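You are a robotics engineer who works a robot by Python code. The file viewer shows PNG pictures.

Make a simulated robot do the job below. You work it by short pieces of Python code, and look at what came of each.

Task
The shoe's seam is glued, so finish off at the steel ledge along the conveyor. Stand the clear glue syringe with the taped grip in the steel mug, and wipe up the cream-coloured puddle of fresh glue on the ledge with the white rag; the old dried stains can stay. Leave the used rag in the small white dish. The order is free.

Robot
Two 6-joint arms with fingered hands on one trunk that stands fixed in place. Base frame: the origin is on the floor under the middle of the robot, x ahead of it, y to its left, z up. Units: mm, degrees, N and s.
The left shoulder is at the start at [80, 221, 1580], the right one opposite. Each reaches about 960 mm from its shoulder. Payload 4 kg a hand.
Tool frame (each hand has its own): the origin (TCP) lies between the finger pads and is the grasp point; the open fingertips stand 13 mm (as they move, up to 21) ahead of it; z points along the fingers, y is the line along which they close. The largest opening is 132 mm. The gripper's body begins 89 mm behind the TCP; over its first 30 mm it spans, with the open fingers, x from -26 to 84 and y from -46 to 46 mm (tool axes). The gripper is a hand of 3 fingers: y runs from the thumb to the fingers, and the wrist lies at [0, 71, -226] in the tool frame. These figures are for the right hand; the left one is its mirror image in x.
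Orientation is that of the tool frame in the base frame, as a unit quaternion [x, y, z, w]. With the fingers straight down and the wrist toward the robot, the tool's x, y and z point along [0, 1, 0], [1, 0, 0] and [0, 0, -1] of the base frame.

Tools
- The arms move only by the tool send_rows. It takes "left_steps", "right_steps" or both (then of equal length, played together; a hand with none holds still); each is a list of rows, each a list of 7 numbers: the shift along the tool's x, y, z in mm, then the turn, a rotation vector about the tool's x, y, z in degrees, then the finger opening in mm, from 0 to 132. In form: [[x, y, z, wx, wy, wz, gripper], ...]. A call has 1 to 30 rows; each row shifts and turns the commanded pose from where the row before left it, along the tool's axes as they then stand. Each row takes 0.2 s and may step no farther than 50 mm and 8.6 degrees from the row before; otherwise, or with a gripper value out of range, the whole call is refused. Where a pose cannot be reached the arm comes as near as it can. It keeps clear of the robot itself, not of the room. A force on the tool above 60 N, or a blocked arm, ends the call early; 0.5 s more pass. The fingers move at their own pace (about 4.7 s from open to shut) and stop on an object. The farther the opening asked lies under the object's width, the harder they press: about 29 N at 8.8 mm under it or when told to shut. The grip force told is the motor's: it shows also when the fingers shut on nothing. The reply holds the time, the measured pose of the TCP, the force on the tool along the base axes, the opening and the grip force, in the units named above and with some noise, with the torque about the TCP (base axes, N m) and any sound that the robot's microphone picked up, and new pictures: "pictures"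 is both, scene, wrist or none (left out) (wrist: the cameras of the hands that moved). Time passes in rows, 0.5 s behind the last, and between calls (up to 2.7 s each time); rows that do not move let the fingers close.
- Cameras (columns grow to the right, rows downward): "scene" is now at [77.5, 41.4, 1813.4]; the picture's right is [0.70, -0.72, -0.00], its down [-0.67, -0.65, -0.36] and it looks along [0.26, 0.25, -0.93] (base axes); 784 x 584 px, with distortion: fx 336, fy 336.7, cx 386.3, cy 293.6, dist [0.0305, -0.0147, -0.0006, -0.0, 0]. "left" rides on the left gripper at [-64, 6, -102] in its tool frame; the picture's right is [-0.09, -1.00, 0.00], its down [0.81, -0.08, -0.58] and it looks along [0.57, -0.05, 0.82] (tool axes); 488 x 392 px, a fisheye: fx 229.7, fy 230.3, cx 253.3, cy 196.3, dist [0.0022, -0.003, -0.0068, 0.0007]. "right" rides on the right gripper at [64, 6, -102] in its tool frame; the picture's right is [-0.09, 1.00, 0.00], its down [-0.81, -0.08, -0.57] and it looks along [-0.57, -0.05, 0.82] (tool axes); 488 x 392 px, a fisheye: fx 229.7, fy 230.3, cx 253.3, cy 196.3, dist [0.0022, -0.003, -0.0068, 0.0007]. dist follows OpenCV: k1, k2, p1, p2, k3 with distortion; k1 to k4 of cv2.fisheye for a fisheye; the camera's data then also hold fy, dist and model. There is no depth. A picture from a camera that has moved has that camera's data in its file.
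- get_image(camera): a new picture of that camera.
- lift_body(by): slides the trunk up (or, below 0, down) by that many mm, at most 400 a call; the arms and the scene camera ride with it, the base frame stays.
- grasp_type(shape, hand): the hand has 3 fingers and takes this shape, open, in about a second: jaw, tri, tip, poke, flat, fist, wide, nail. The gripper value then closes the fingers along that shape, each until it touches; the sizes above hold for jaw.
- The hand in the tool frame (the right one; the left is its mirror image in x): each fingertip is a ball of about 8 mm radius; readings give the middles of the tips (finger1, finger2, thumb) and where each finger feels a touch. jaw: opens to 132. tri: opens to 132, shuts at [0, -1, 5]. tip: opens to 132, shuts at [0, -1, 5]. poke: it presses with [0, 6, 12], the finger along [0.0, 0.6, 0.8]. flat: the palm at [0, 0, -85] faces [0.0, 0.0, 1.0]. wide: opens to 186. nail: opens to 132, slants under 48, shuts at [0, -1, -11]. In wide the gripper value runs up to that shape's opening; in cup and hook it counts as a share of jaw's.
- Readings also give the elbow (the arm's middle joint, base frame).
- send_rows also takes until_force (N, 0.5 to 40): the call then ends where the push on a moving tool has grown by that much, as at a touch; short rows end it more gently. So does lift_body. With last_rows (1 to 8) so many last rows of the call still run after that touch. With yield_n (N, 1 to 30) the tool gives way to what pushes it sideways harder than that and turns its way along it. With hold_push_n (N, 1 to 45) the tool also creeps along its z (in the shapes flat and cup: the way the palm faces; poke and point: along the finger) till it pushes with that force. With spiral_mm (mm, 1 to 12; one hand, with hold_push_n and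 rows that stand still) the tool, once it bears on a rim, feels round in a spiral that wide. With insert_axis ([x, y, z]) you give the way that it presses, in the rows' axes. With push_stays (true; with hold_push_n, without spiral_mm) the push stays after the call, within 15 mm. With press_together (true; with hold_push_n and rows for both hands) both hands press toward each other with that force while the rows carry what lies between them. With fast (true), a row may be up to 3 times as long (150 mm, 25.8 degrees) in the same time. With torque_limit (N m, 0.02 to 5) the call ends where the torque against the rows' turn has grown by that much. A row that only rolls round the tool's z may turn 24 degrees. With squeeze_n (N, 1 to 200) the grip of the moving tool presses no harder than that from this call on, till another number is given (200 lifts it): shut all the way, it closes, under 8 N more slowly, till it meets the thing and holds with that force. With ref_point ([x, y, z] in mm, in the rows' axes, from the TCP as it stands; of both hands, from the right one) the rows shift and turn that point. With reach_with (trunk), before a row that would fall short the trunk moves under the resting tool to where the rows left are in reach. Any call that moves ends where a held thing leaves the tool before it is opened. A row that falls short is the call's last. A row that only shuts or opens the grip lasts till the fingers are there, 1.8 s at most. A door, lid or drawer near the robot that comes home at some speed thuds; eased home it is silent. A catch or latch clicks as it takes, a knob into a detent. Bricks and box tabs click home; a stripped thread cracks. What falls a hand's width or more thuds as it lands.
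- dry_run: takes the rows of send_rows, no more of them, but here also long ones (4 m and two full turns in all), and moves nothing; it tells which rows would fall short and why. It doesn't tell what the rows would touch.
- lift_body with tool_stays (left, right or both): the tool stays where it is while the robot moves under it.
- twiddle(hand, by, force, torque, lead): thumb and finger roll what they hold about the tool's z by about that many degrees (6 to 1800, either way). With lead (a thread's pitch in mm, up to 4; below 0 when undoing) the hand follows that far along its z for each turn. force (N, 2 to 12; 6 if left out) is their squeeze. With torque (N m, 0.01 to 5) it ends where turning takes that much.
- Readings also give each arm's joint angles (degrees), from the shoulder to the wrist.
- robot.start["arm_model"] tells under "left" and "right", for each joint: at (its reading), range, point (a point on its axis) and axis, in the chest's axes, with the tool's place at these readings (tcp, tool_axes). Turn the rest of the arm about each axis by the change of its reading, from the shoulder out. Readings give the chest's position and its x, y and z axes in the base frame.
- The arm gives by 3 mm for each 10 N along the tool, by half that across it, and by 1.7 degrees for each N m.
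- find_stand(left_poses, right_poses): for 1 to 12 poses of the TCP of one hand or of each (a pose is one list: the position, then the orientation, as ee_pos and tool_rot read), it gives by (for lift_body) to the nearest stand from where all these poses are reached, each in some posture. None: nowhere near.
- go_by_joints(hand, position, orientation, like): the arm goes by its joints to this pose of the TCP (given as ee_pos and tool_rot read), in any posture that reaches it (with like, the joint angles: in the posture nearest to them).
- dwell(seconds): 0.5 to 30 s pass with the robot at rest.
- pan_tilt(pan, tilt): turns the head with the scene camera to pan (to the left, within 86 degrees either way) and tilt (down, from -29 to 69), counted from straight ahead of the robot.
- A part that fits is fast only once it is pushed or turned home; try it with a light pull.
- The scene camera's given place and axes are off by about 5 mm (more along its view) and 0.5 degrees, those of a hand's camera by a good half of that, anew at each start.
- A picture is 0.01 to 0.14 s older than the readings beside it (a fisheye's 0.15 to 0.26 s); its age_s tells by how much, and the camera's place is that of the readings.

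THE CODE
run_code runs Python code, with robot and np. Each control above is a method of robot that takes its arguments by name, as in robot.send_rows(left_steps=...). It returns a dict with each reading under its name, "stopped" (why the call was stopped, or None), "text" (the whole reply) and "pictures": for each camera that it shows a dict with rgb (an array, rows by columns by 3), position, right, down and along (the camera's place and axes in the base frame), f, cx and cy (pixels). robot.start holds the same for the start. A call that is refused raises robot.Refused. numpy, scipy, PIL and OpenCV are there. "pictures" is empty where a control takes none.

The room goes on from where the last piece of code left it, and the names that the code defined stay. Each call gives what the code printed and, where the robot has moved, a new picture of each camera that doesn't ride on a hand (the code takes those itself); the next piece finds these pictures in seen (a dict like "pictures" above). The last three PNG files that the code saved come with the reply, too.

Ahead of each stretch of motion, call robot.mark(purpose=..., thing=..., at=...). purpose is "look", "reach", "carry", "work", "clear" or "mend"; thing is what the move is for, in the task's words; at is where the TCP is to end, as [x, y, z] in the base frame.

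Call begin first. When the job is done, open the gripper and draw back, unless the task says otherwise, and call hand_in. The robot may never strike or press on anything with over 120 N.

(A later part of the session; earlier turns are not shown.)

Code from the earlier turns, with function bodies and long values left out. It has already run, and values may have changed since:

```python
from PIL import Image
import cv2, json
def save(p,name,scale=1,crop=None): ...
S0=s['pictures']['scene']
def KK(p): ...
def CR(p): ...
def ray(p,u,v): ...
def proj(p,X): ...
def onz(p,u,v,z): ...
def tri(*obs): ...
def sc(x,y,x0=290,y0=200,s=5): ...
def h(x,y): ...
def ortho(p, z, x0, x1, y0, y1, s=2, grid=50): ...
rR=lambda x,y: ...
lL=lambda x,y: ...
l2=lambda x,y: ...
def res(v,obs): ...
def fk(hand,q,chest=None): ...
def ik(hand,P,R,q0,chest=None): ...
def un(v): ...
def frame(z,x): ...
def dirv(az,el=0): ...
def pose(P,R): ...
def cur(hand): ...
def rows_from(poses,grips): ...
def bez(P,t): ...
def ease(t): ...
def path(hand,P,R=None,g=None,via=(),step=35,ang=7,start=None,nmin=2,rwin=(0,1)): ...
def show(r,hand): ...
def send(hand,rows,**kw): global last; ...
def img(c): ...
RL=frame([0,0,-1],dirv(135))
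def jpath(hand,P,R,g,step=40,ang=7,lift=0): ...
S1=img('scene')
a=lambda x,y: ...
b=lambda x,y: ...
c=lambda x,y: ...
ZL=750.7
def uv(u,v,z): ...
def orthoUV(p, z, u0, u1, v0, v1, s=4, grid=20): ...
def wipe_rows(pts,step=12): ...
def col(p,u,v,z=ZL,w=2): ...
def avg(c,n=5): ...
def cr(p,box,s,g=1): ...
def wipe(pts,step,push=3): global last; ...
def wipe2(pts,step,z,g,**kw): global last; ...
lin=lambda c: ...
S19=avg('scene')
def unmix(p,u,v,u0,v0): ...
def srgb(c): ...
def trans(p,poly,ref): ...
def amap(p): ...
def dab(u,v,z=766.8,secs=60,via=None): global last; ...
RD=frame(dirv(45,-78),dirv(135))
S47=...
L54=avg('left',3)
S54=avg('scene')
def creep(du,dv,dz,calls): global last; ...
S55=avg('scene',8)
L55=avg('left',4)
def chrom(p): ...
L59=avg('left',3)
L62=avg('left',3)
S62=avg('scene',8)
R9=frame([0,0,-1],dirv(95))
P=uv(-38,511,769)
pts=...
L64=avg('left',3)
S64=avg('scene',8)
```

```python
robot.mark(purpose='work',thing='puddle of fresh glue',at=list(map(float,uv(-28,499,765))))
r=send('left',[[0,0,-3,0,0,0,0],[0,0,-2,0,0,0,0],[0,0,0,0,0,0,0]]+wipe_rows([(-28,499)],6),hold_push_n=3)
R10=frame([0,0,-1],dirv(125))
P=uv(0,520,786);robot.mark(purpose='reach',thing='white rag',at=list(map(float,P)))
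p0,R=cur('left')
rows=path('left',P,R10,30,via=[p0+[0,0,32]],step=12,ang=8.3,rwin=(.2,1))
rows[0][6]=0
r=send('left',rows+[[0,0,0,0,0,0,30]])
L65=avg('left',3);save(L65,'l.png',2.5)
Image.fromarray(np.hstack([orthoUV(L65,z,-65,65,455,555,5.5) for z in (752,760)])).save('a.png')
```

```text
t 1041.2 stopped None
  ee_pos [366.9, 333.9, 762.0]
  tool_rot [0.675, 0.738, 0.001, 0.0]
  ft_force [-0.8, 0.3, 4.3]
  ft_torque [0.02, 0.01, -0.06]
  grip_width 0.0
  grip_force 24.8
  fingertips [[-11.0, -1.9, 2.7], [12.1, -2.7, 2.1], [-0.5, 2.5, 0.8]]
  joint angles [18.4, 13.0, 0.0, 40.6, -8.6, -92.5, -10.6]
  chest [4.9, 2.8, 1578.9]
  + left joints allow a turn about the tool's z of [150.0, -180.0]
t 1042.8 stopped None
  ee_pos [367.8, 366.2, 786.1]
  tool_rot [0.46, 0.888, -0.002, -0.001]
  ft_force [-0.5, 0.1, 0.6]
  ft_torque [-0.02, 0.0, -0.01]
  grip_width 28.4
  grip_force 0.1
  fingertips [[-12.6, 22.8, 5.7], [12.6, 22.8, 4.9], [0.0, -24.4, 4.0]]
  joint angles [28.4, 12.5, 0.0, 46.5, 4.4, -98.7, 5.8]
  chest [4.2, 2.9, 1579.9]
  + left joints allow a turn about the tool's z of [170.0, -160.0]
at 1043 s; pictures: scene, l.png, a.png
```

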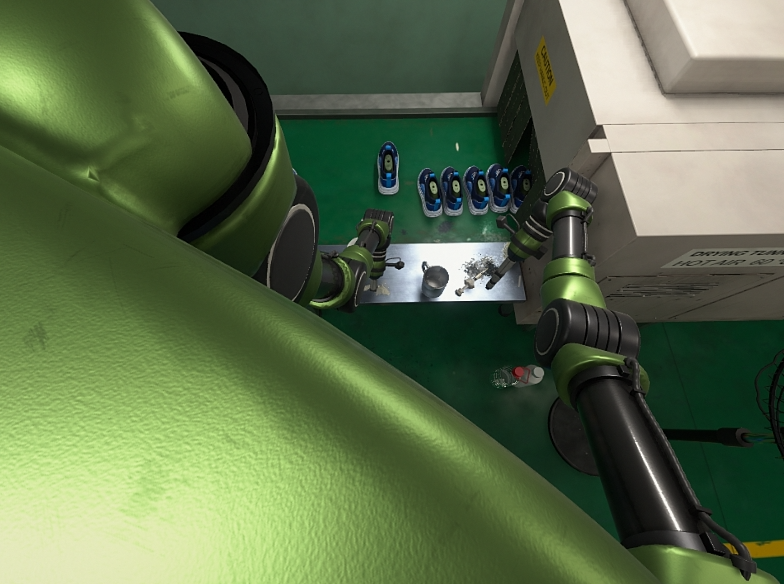

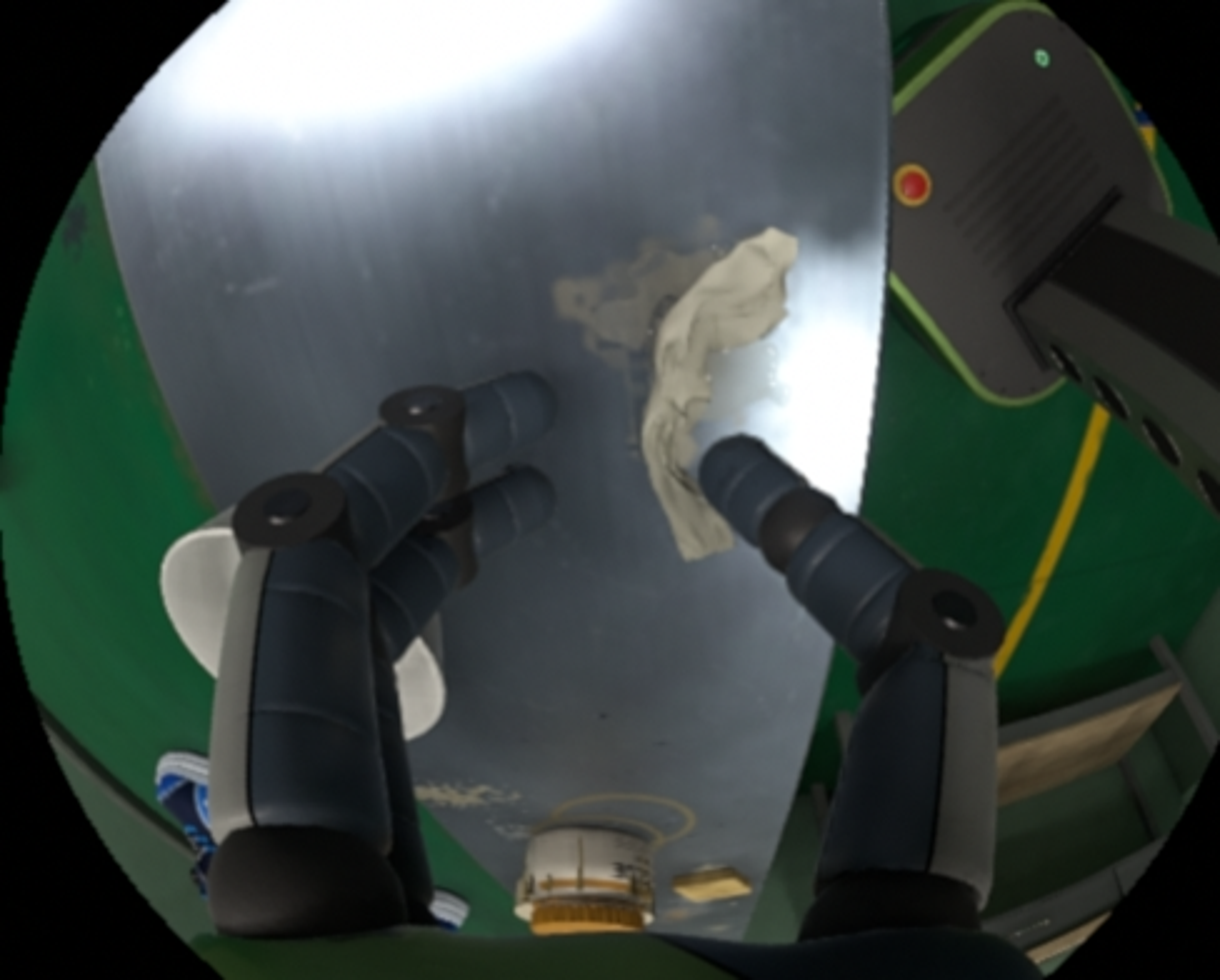

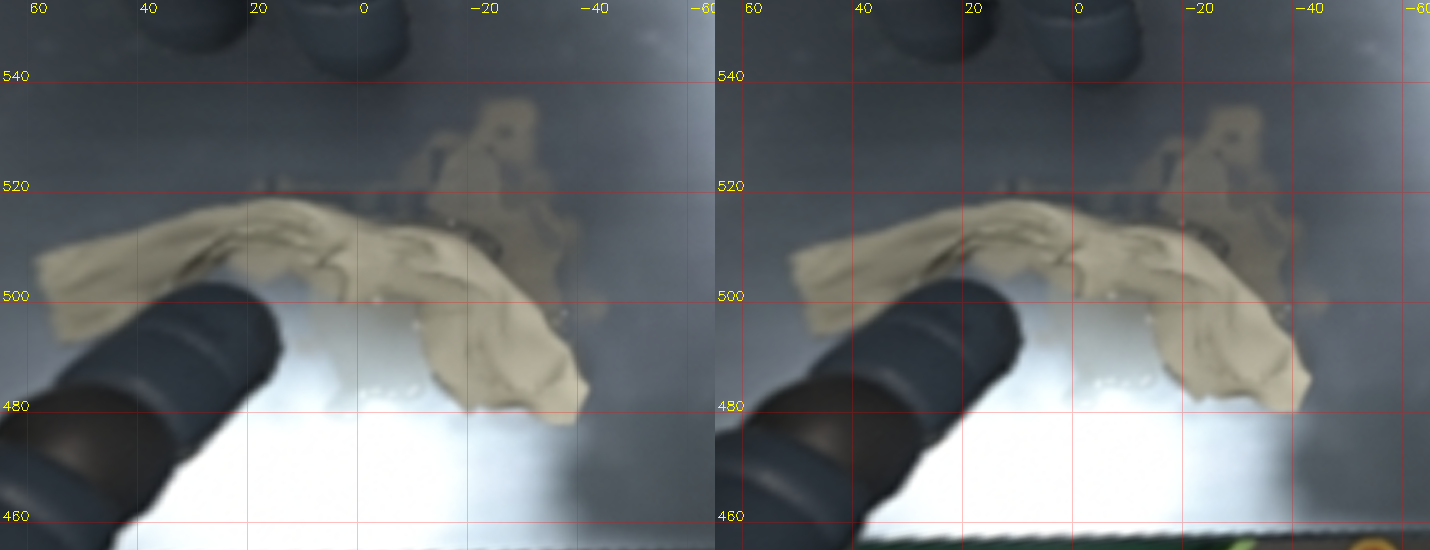

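```python
P=uv(15,512,766);robot.mark(purpose='reach',thing='white rag',at=list(map(float,P)))
r=send('left',path('left',P,RL,28,via=[uv(15,512,784)],step=8,rwin=(0,.7)),squeeze_n=8)
for i in range(3): last=robot.dwell(seconds=30)
L66=avg('left',3)
r=send('left',[[0,0,0,0,0,0,3]]*3)
L67=avg('left',3)
Image.fromarray(np.hstack([cr(p,(170,50,350,270),4,1.2) for p in (L66,L67)])).save('a.png')
```

```text
t 1044.3 stopped None
  ee_pos [351.8, 374.0, 765.1]
  tool_rot [0.383, 0.924, 0.001, 0.001]
  ft_force [-0.2, -0.4, 0.3]
  ft_torque [0.0, -0.01, 0.01]
  grip_width 26.9
  grip_force 0.1
  fingertips [[-12.2, 21.9, 4.6], [12.1, 22.3, 5.2], [0.2, -23.0, 4.7]]
  joint angles [32.2, 13.0, 0.0, 41.4, 8.2, -93.4, 10.4]
  chest [4.3, 2.9, 1579.9]
  + left joints allow a turn about the tool's z of [180.0, -150.0]
t 1135.9 stopped None
  ee_pos [351.6, 374.0, 765.0]
  tool_rot [0.383, 0.924, 0.001, 0.001]
  ft_force [0.0, -0.2, -0.1]
  ft_torque [-0.02, 0.0, 0.0]
  grip_width 2.6
  grip_force 0.1
  fingertips [[-12.3, 8.7, 4.8], [12.4, 10.1, 5.1], [-0.4, -11.2, 3.7]]
  joint angles [32.2, 13.0, 0.0, 41.4, 8.2, -93.4, 10.4]
  chest [4.1, 2.8, 1579.9]
  + left_mean force [-0.22, 0.09, -0.03]
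  + right_mean force [-0.01, -0.01, 0.09]
  + left joints allow a turn about the tool's z of [180.0, -150.0]
at 1136 s; pictures: scene, a.png
```

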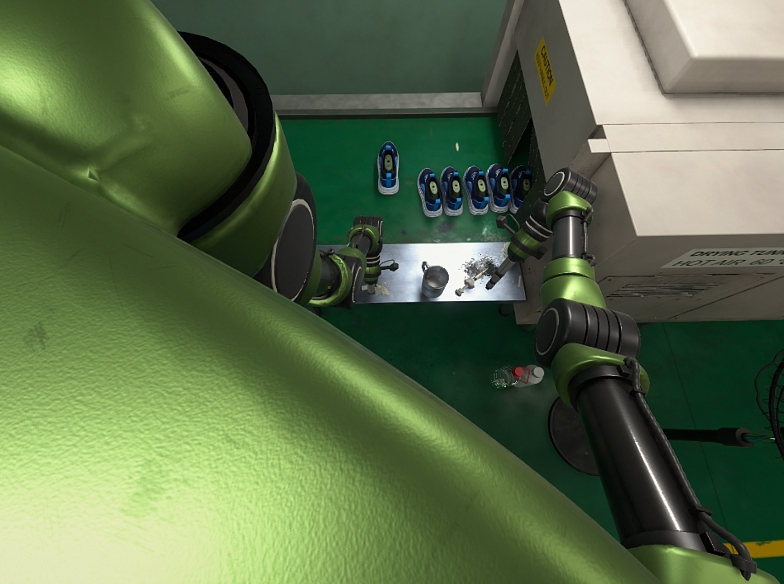

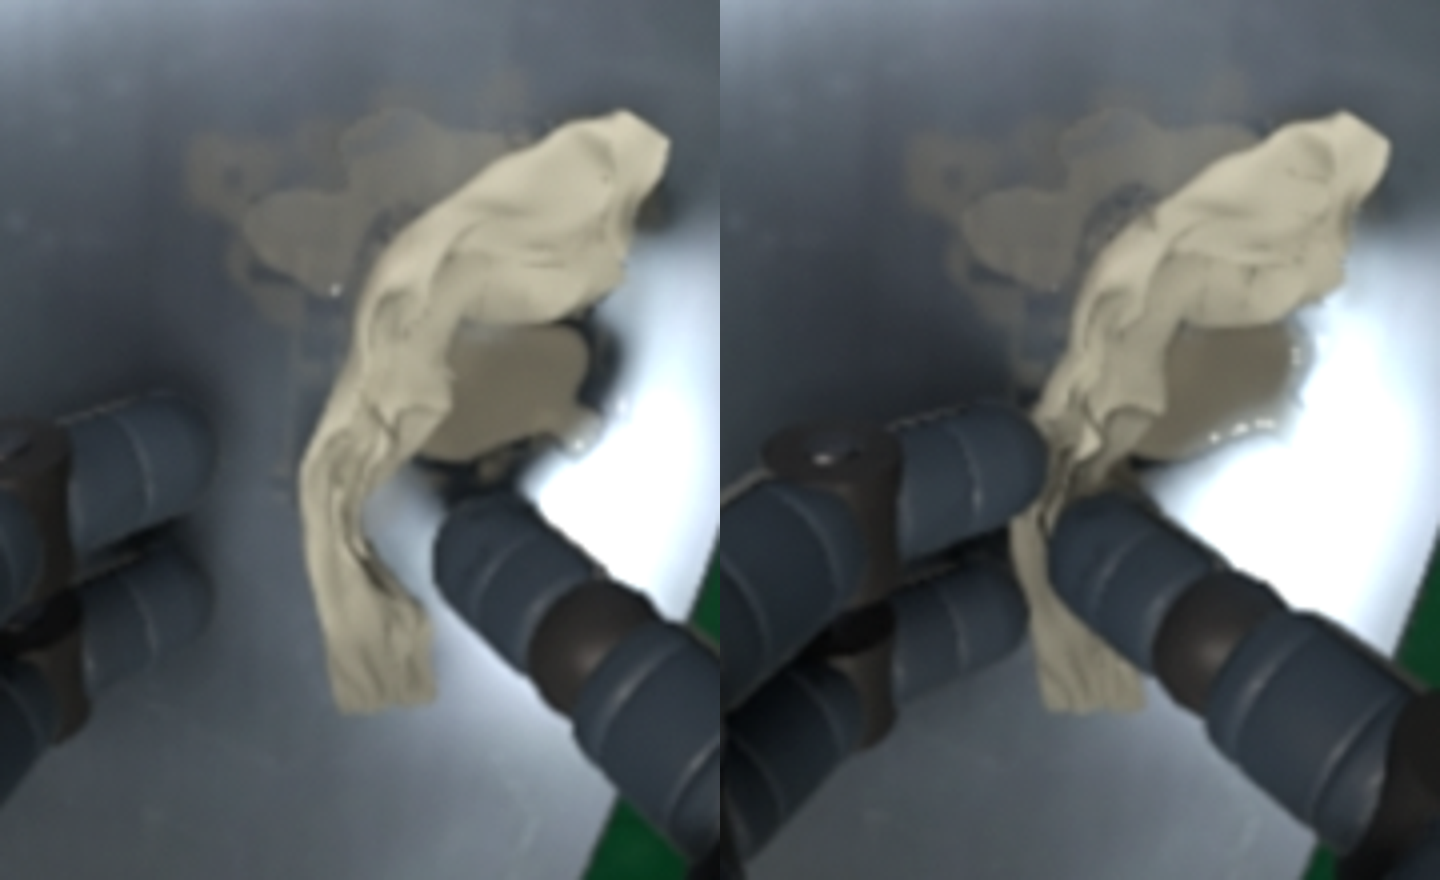

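```python
P=uv(45,535,832);robot.mark(purpose='carry',thing='white rag',at=list(map(float,uv(58,634,830))))
p0,R=cur('left')
R8=frame(dirv(45,-85),dirv(135))
r=send('left',[[0,0,0,0,0,0,0]]*2+path('left',P,R8,0,via=[p0+[0,0,55]],step=16,rwin=(.3,1)),squeeze_n=1.5)
L68=avg('left',3);save(L68,'l.png',2.5);S68=avg('scene',8)
Image.fromarray(np.hstack([orthoUV(p,ZL,-70,60,450,550,5.5,0) for p in (L64,L68)])).save('a.png')
Image.fromarray(np.hstack([cr(p,(358,272,408,304),12,1.2) for p in (S64,S68)])).save('b.png')
```

```text
t 1138.6 stopped None
  ee_pos [347.6, 411.1, 831.3]
  tool_rot [0.383, 0.923, 0.04, 0.016]
  ft_force [-1.0, 0.6, 0.1]
  ft_torque [-0.02, 0.02, 0.02]
  grip_width 0.0
  grip_force 1.4
  fingertips [[-11.8, 4.6, 6.9], [11.8, 4.5, 5.8], [0.0, -6.8, 4.1]]
  joint angles [36.6, 3.8, 0.0, 67.8, 4.9, -106.2, 8.2]
  chest [3.9, 2.9, 1579.9]
  + left joints allow a turn about the tool's z of [180.0, -160.0]
at 1139 s; pictures: scene, l.png, a.png, b.png
```

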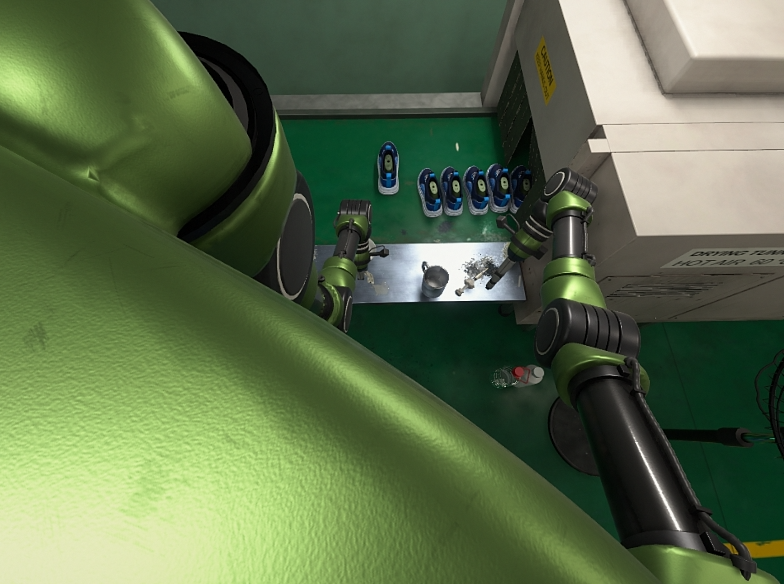

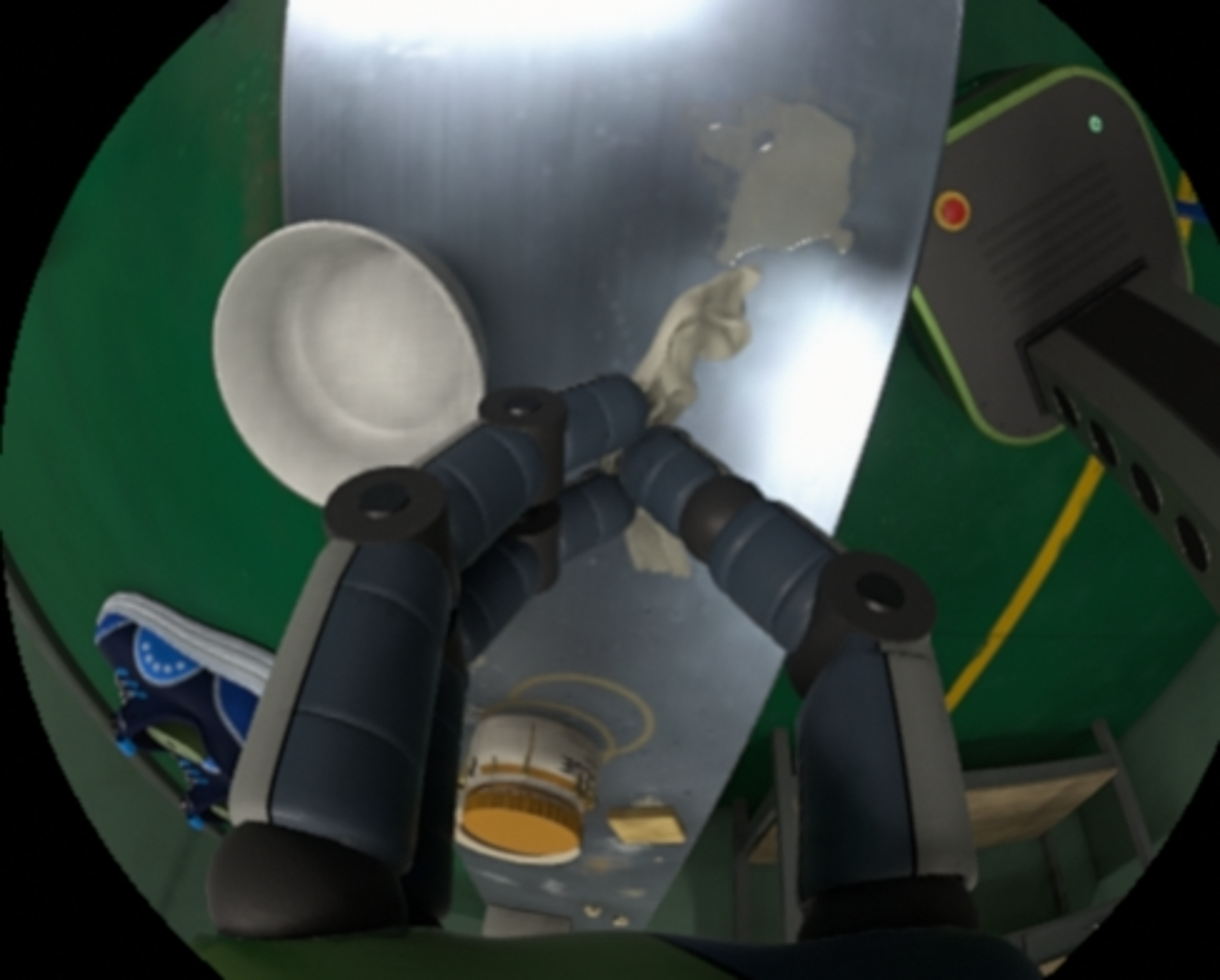

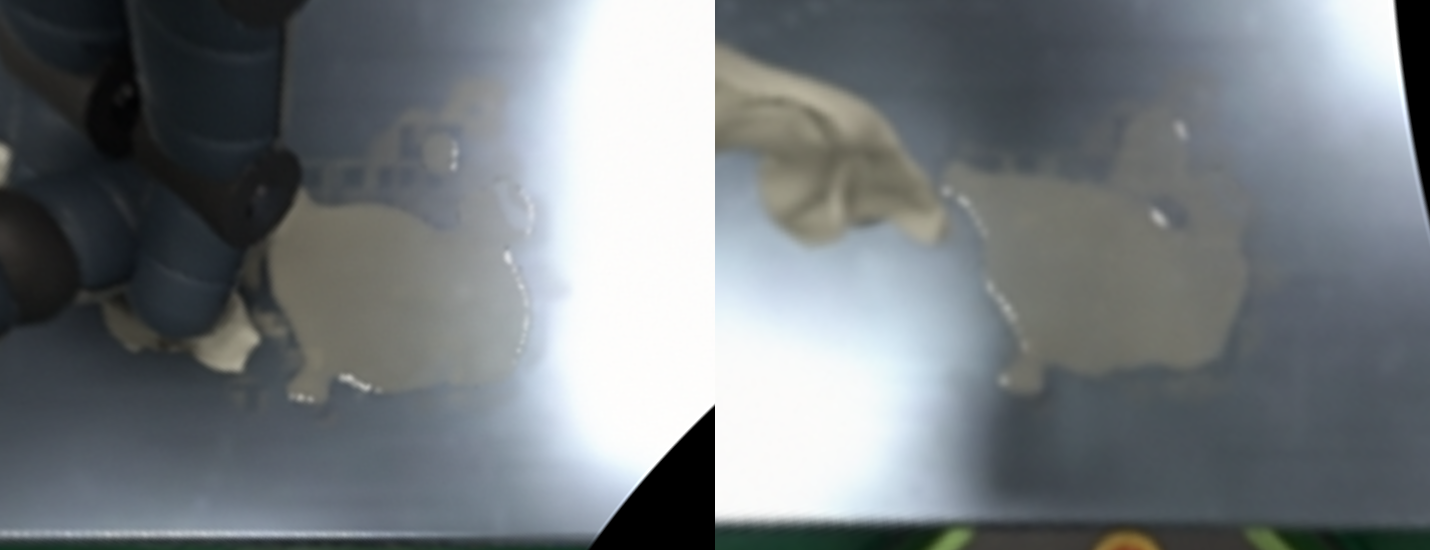

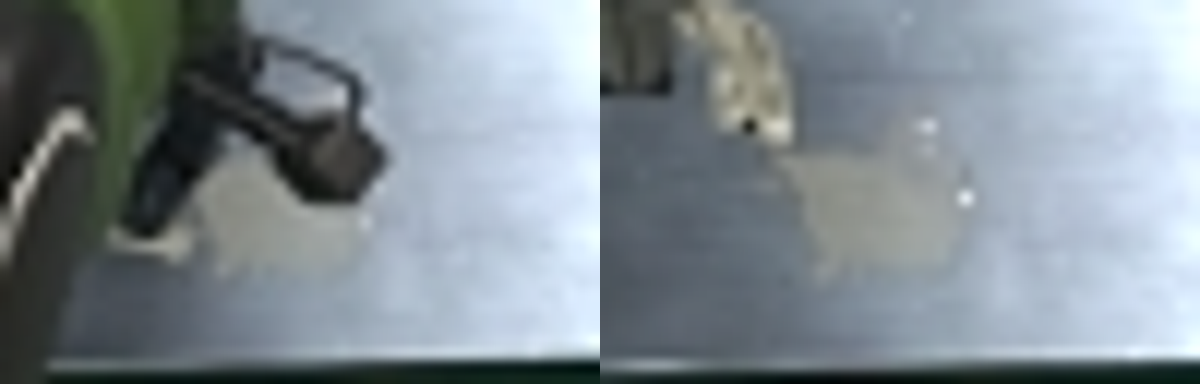

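```python
P=uv(64,634,832);robot.mark(purpose='carry',thing='white rag',at=list(map(float,P)))
p0,R=cur('left')
rows2=path('left',P,RD,0,via=[uv(48,550,872),uv(64,634,875)],step=22)
d=robot.dry_run(left_steps=rows2)['text'];print(len(rows2),d)
if 'every row' in d:
    r=send('left',rows2)
    L69=avg('left',3)
    robot.mark(purpose='work',thing='white rag',at=list(map(float,P)))
    r=send('left',[[0,0,0,0,0,0,0]],squeeze_n=200)
    last=robot.dwell(seconds=6)
    L70=avg('left',4);S70=avg('scene',8)
    Image.fromarray(np.hstack([cr(p,(200,45,375,245),4,1.2) for p in (L69,L70)])).save('a.png')
    ch=chrom(S70);d=ch-np.median(ch[22:24,14:30]);print(np.round(d[15:18].mean(0)[8:30]*100).astype(int).tolist(),d[3:22,8:29].sum())
```

```text
8 every row is in reach
left fingertips at the last pose, as now bent (base frame): [[415.0, 488.0, 827.0], [398.0, 505.0, 828.0], [398.0, 488.0, 827.0]]
t 1141.0 stopped None
  ee_pos [403.2, 491.7, 833.0]
  tool_rot [0.381, 0.918, 0.097, 0.041]
  ft_force [0.5, -0.3, 0.5]
  ft_torque [-0.01, 0.0, 0.03]
  grip_width 0.0
  grip_force 1.6
  fingertips [[-11.8, 4.6, 6.9], [11.8, 4.5, 5.8], [0.0, -6.8, 4.1]]
  joint angles [40.3, 15.0, 0.0, 54.2, 2.2, -96.9, 4.3]
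  chest [4.2, 3.1, 1579.9]
  + left joints allow a turn about the tool's z of [170.0, -160.0]
t 1141.7 stopped None
  ee_pos [403.1, 491.5, 833.3]
  tool_rot [0.381, 0.918, 0.097, 0.041]
  ft_force [0.2, 0.1, 0.2]
  ft_torque [0.0, 0.02, -0.03]
  grip_width 0.0
  grip_force 28.7
  fingertips [[-11.6, 2.6, 6.1], [12.4, 3.0, 5.4], [0.5, -6.1, 3.7]]
  joint angles [40.3, 14.8, 0.0, 54.5, 2.2, -96.9, 4.3]
  chest [4.2, 3.1, 1579.9]
  + left_mean force [0.05, 0.19, 0.03]
  + right_mean force [0.16, 0.1, 0.34]
  + left joints allow a turn about the tool's z of [170.0, -160.0]
[0, 0, 0, 0, 1, 2, 5, 6, 6, 6, 6, 6, 6, 7, 7, 6, 6, 4, 2, 1, 1, 1] 10.492601927939916
at 1148 s; pictures: scene, a.png
```

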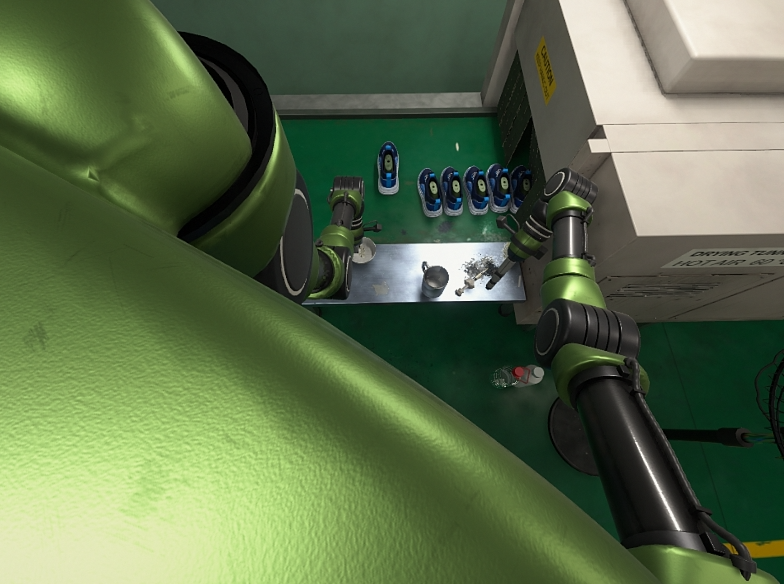

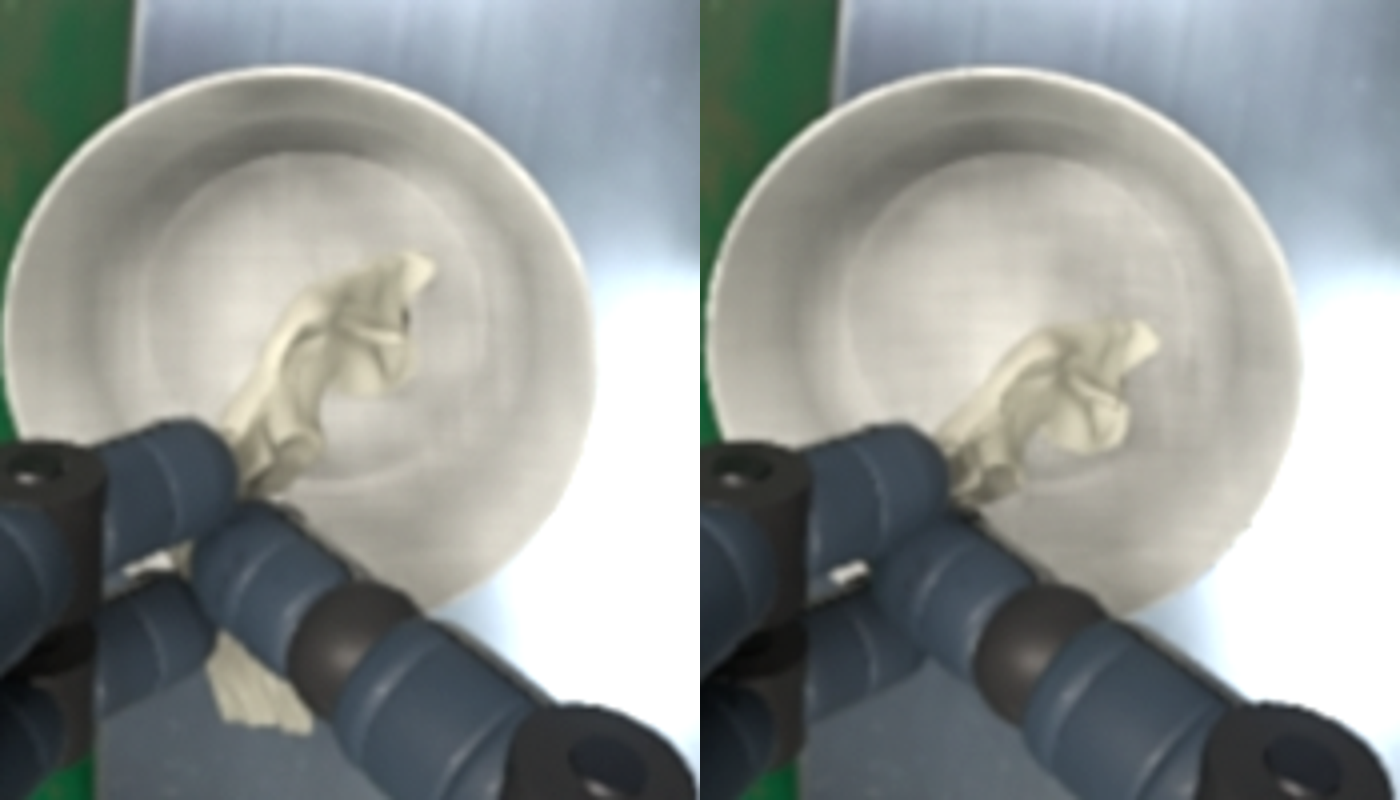

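```python
for i in range(2): last=robot.dwell(seconds=30)
L71=avg('left',8);S71=avg('scene',8)
def sat(im,k=3):
    f=im.astype(float);m=f.mean(2,keepdims=True);w=np.array([1.03,1.008,.962]);return np.clip(m+(f/w-m)*k,0,255).astype(np.uint8)
Image.fromarray(np.hstack([sat(cr(p,(215,80,335,240),4,1.2)) for p in (L69,L70,L71)])).save('a.png')
Image.fromarray(np.hstack([orthoUV(p,ZL,-70,60,450,550,5.5,0) for p in (L69,L71)])).save('b.png')
ch=chrom(S71);d=ch-np.median(ch[22:24,14:30]);print(np.round(d[15:18].mean(0)[8:30]*100).astype(int).tolist(),d[3:22,8:29].sum())
```

```text
[0, 0, 0, 0, 1, 2, 5, 6, 6, 6, 6, 6, 6, 6, 6, 6, 5, 3, 2, 1, 1, 1] 10.042547577318057
at 1211 s; pictures: scene, a.png, b.png
```

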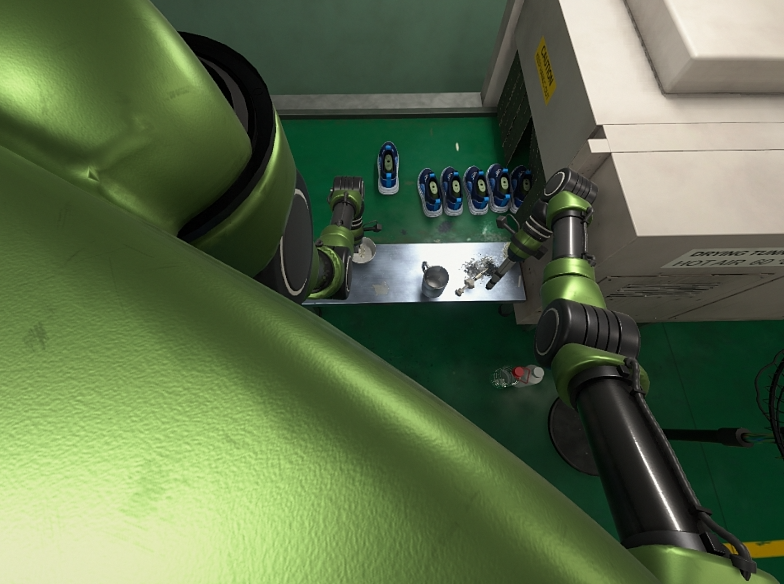

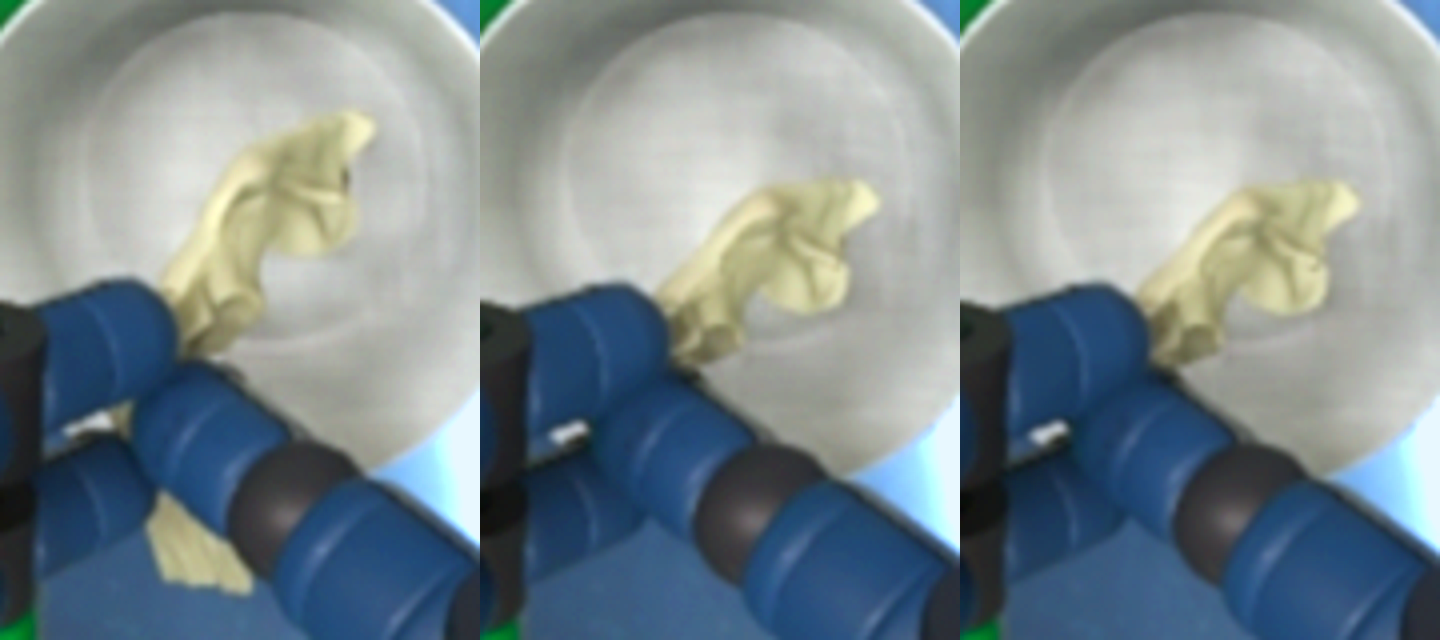

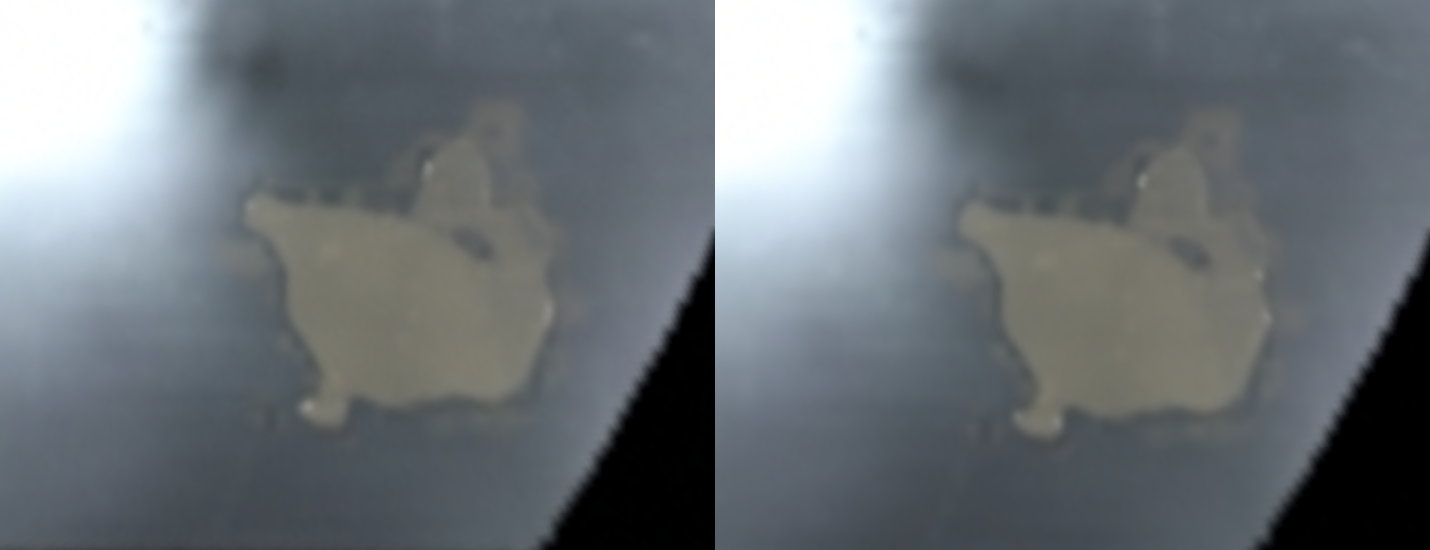

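```python
P=uv(14,496,767.5);robot.mark(purpose='carry',thing='white rag',at=list(map(float,P)))
p0,R=cur('left')
rows2=path('left',P,RL,0,via=[p0+[0,0,75],uv(20,560,900),uv(-25,470,860),uv(0,487,800)],step=28,rwin=(.1,.8))
d=robot.dry_run(left_steps=rows2)['text'];print(len(rows2),d)
if 'every row' in d:
    r=send('left',rows2,squeeze_n=4)
    robot.mark(purpose='work',thing='puddle of fresh glue',at=list(map(float,P)))
    A=avg('left',2)
    for i in range(2): last=robot.dwell(seconds=25)
    B=avg('left',2);Sx=avg('scene')
    Image.fromarray(np.hstack([orthoUV(p,ZL,-60,30,450,540,5.5,0) for p in (L71,A,B)])).save('a.png')
    Image.fromarray(np.hstack([cr(p,(358,272,398,304),12,1.2) for p in (S71,Sx)])).save('b.png')
```

```text
14 every row is in reach
left fingertips at the last pose, as now bent (base frame): [[350.0, 355.0, 761.0], [333.0, 372.0, 762.0], [337.0, 359.0, 763.0]]
t 1214.0 stopped None
  ee_pos [338.8, 361.0, 766.8]
  tool_rot [0.383, 0.924, 0.002, -0.001]
  ft_force [0.0, 0.5, -0.3]
  ft_torque [0.01, 0.0, 0.01]
  grip_width 0.0
  grip_force 3.9
  fingertips [[-12.4, 4.0, 5.9], [12.1, 3.9, 5.9], [0.1, -5.2, 5.4]]
  joint angles [31.6, 8.9, 0.0, 47.6, 8.5, -95.4, 11.2]
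  chest [4.0, 2.7, 1579.9]
  + left joints allow a turn about the tool's z of [180.0, -150.0]
at 1264 s; pictures: scene, a.png, b.png
```

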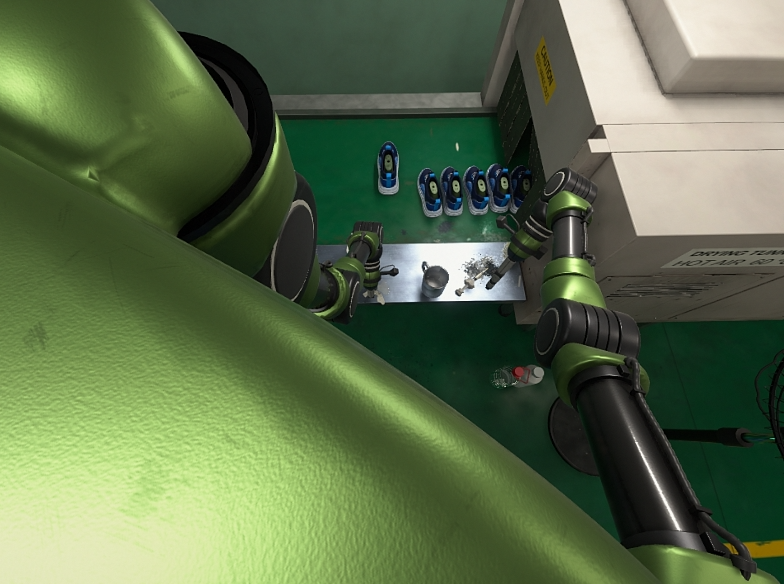

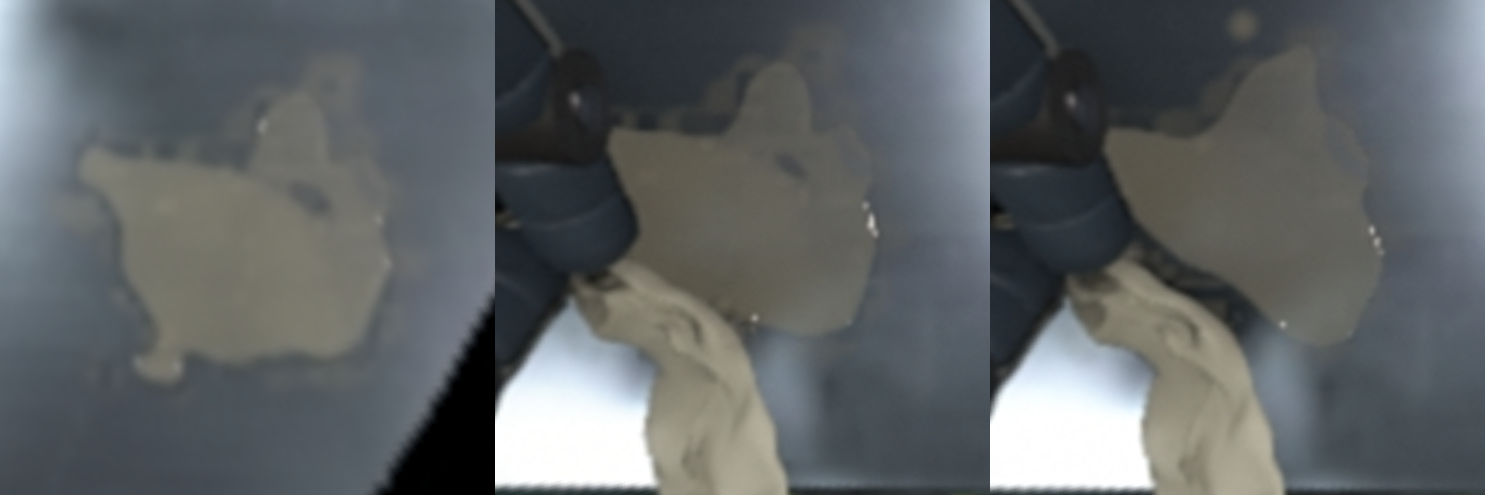

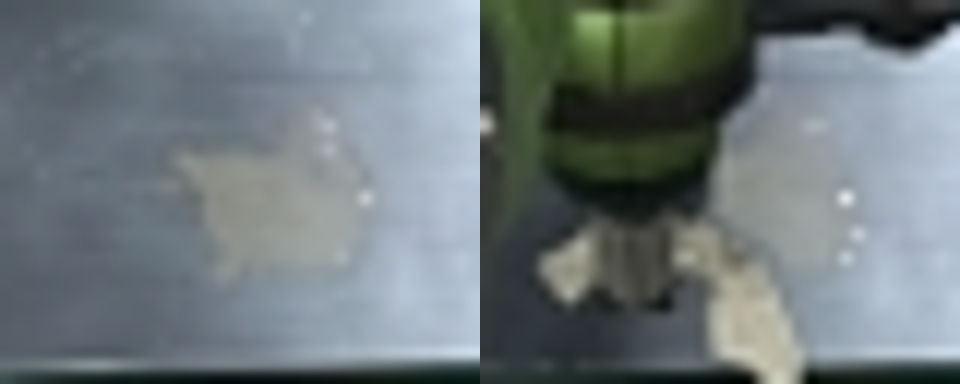

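```python
import inspect
S=avg('scene');L=avg('left',3)
save(S,'s.png',2);save(L,'l.png',2)
Image.fromarray(np.hstack([cr(S0,(330,230,450,330),6),cr(S71,(330,230,450,330),6)])).save('c.png')
```

```text
at 1264 s; pictures: s.png, l.png, c.png
```

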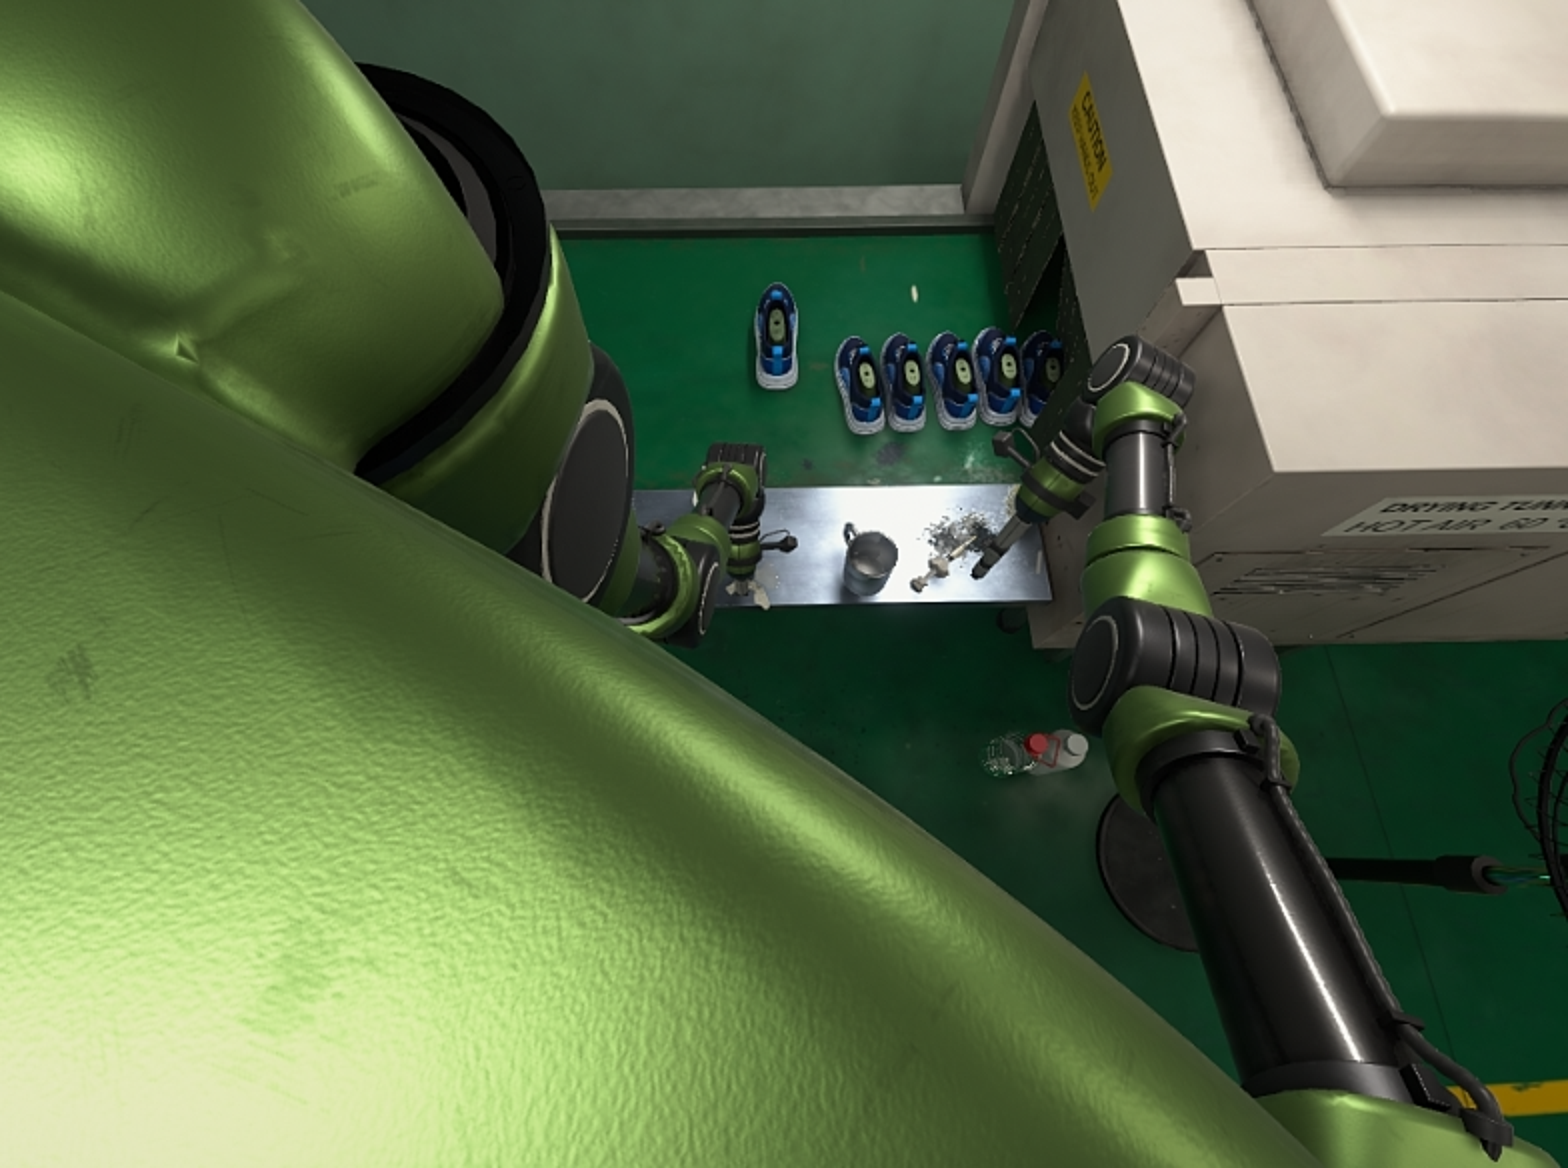

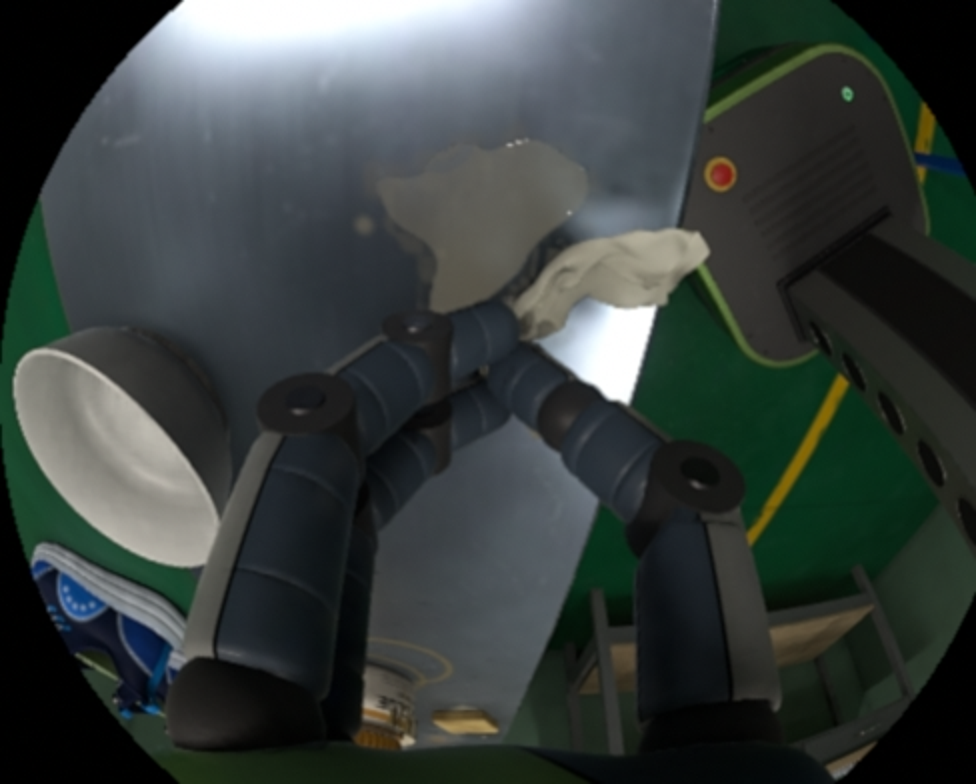

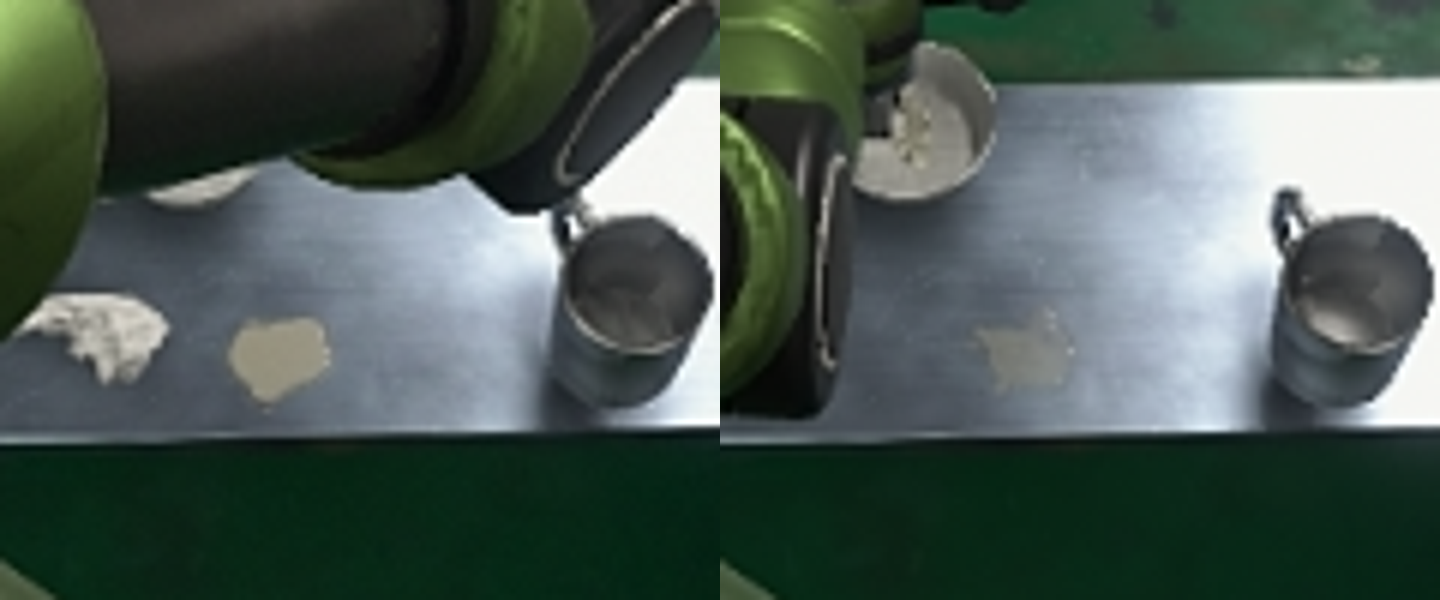

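```python
import re
names=[k for k,v in globals().items() if isinstance(v,dict) and 'rgb' in v]
print(names)
Ln=sorted([k for k in names if re.fullmatch(r'L\d+',k)],key=lambda s:int(s[1:]))
tiles=[]
for k in Ln:
    im=orthoUV(globals()[k],ZL,-70,60,440,560,2,0).copy()
    im=np.clip(im*1.4,0,255).astype(np.uint8)
    cv2.putText(im,k+' z%d'%(globals()[k]['position'][2]-102),(3,14),0,.5,(255,255,0),1);tiles.append(im)
def mont(t,n):
    t=list(t)
    while len(t)%n:t.append(np.zeros_like(t[0]))
    return np.vstack([np.hstack(t[i:i+n]) for i in range(0,len(t),n)])
print(len(tiles))
Image.fromarray(mont(tiles[:30],6)).save('m1.png')
if len(tiles)>30:Image.fromarray(mont(tiles[30:],6)).save('m2.png')
```

```text
['S0', 'L0', 'R0', 'L1', 'S1', 'L1a', 'p', 'L2', 'L3', 'L4', 'L5', 'L6', 'L7', 'L8', 'L8a', 'L9', 'L10', 'L11', 'L12', 'L13', 'L14', 'L15', 'L16', 'L17', 'L18', 'L19', 'S19', 'L20', 'L21', 'S21', 'L22', 'S22', 'L23', 'L24', 'S24', 'L25', 'L26', 'L27', 'S27', 'L28', 'L29', 'L30', 'S30', 'L31', 'L32', 'L33', 'S33', 'L34', 'L35', 'S35', 'L36', 'L37', 'S37', 'L38', 'L39', 'S39', 'L40', 'S40', 'L41', 'S41', 'L42', 'S42', 'A', 'B', 'Sx', 'L43', 'S43', 'L44', 'S44', 'L45', 'S45', 'L46', 'S46', 'L47', 'S47', 'L48', 'L49', 'L50', 'S50', 'L51', 'L52', 'L53', 'S53', 'L54', 'S54', 'S55', 'L55', 'L56', 'S56', 'L57', 'L58', 'S58', 'L59', 'L60', 'L61', 'L62', 'S62', 'L63', 'L64', 'S64', 'L65', 'L66', 'L67', 'L68', 'S68', 'L69', 'L70', 'S70', 'L71', 'S71', 'S', 'L']
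72
at 1264 s; pictures: m1.png, m2.png
```

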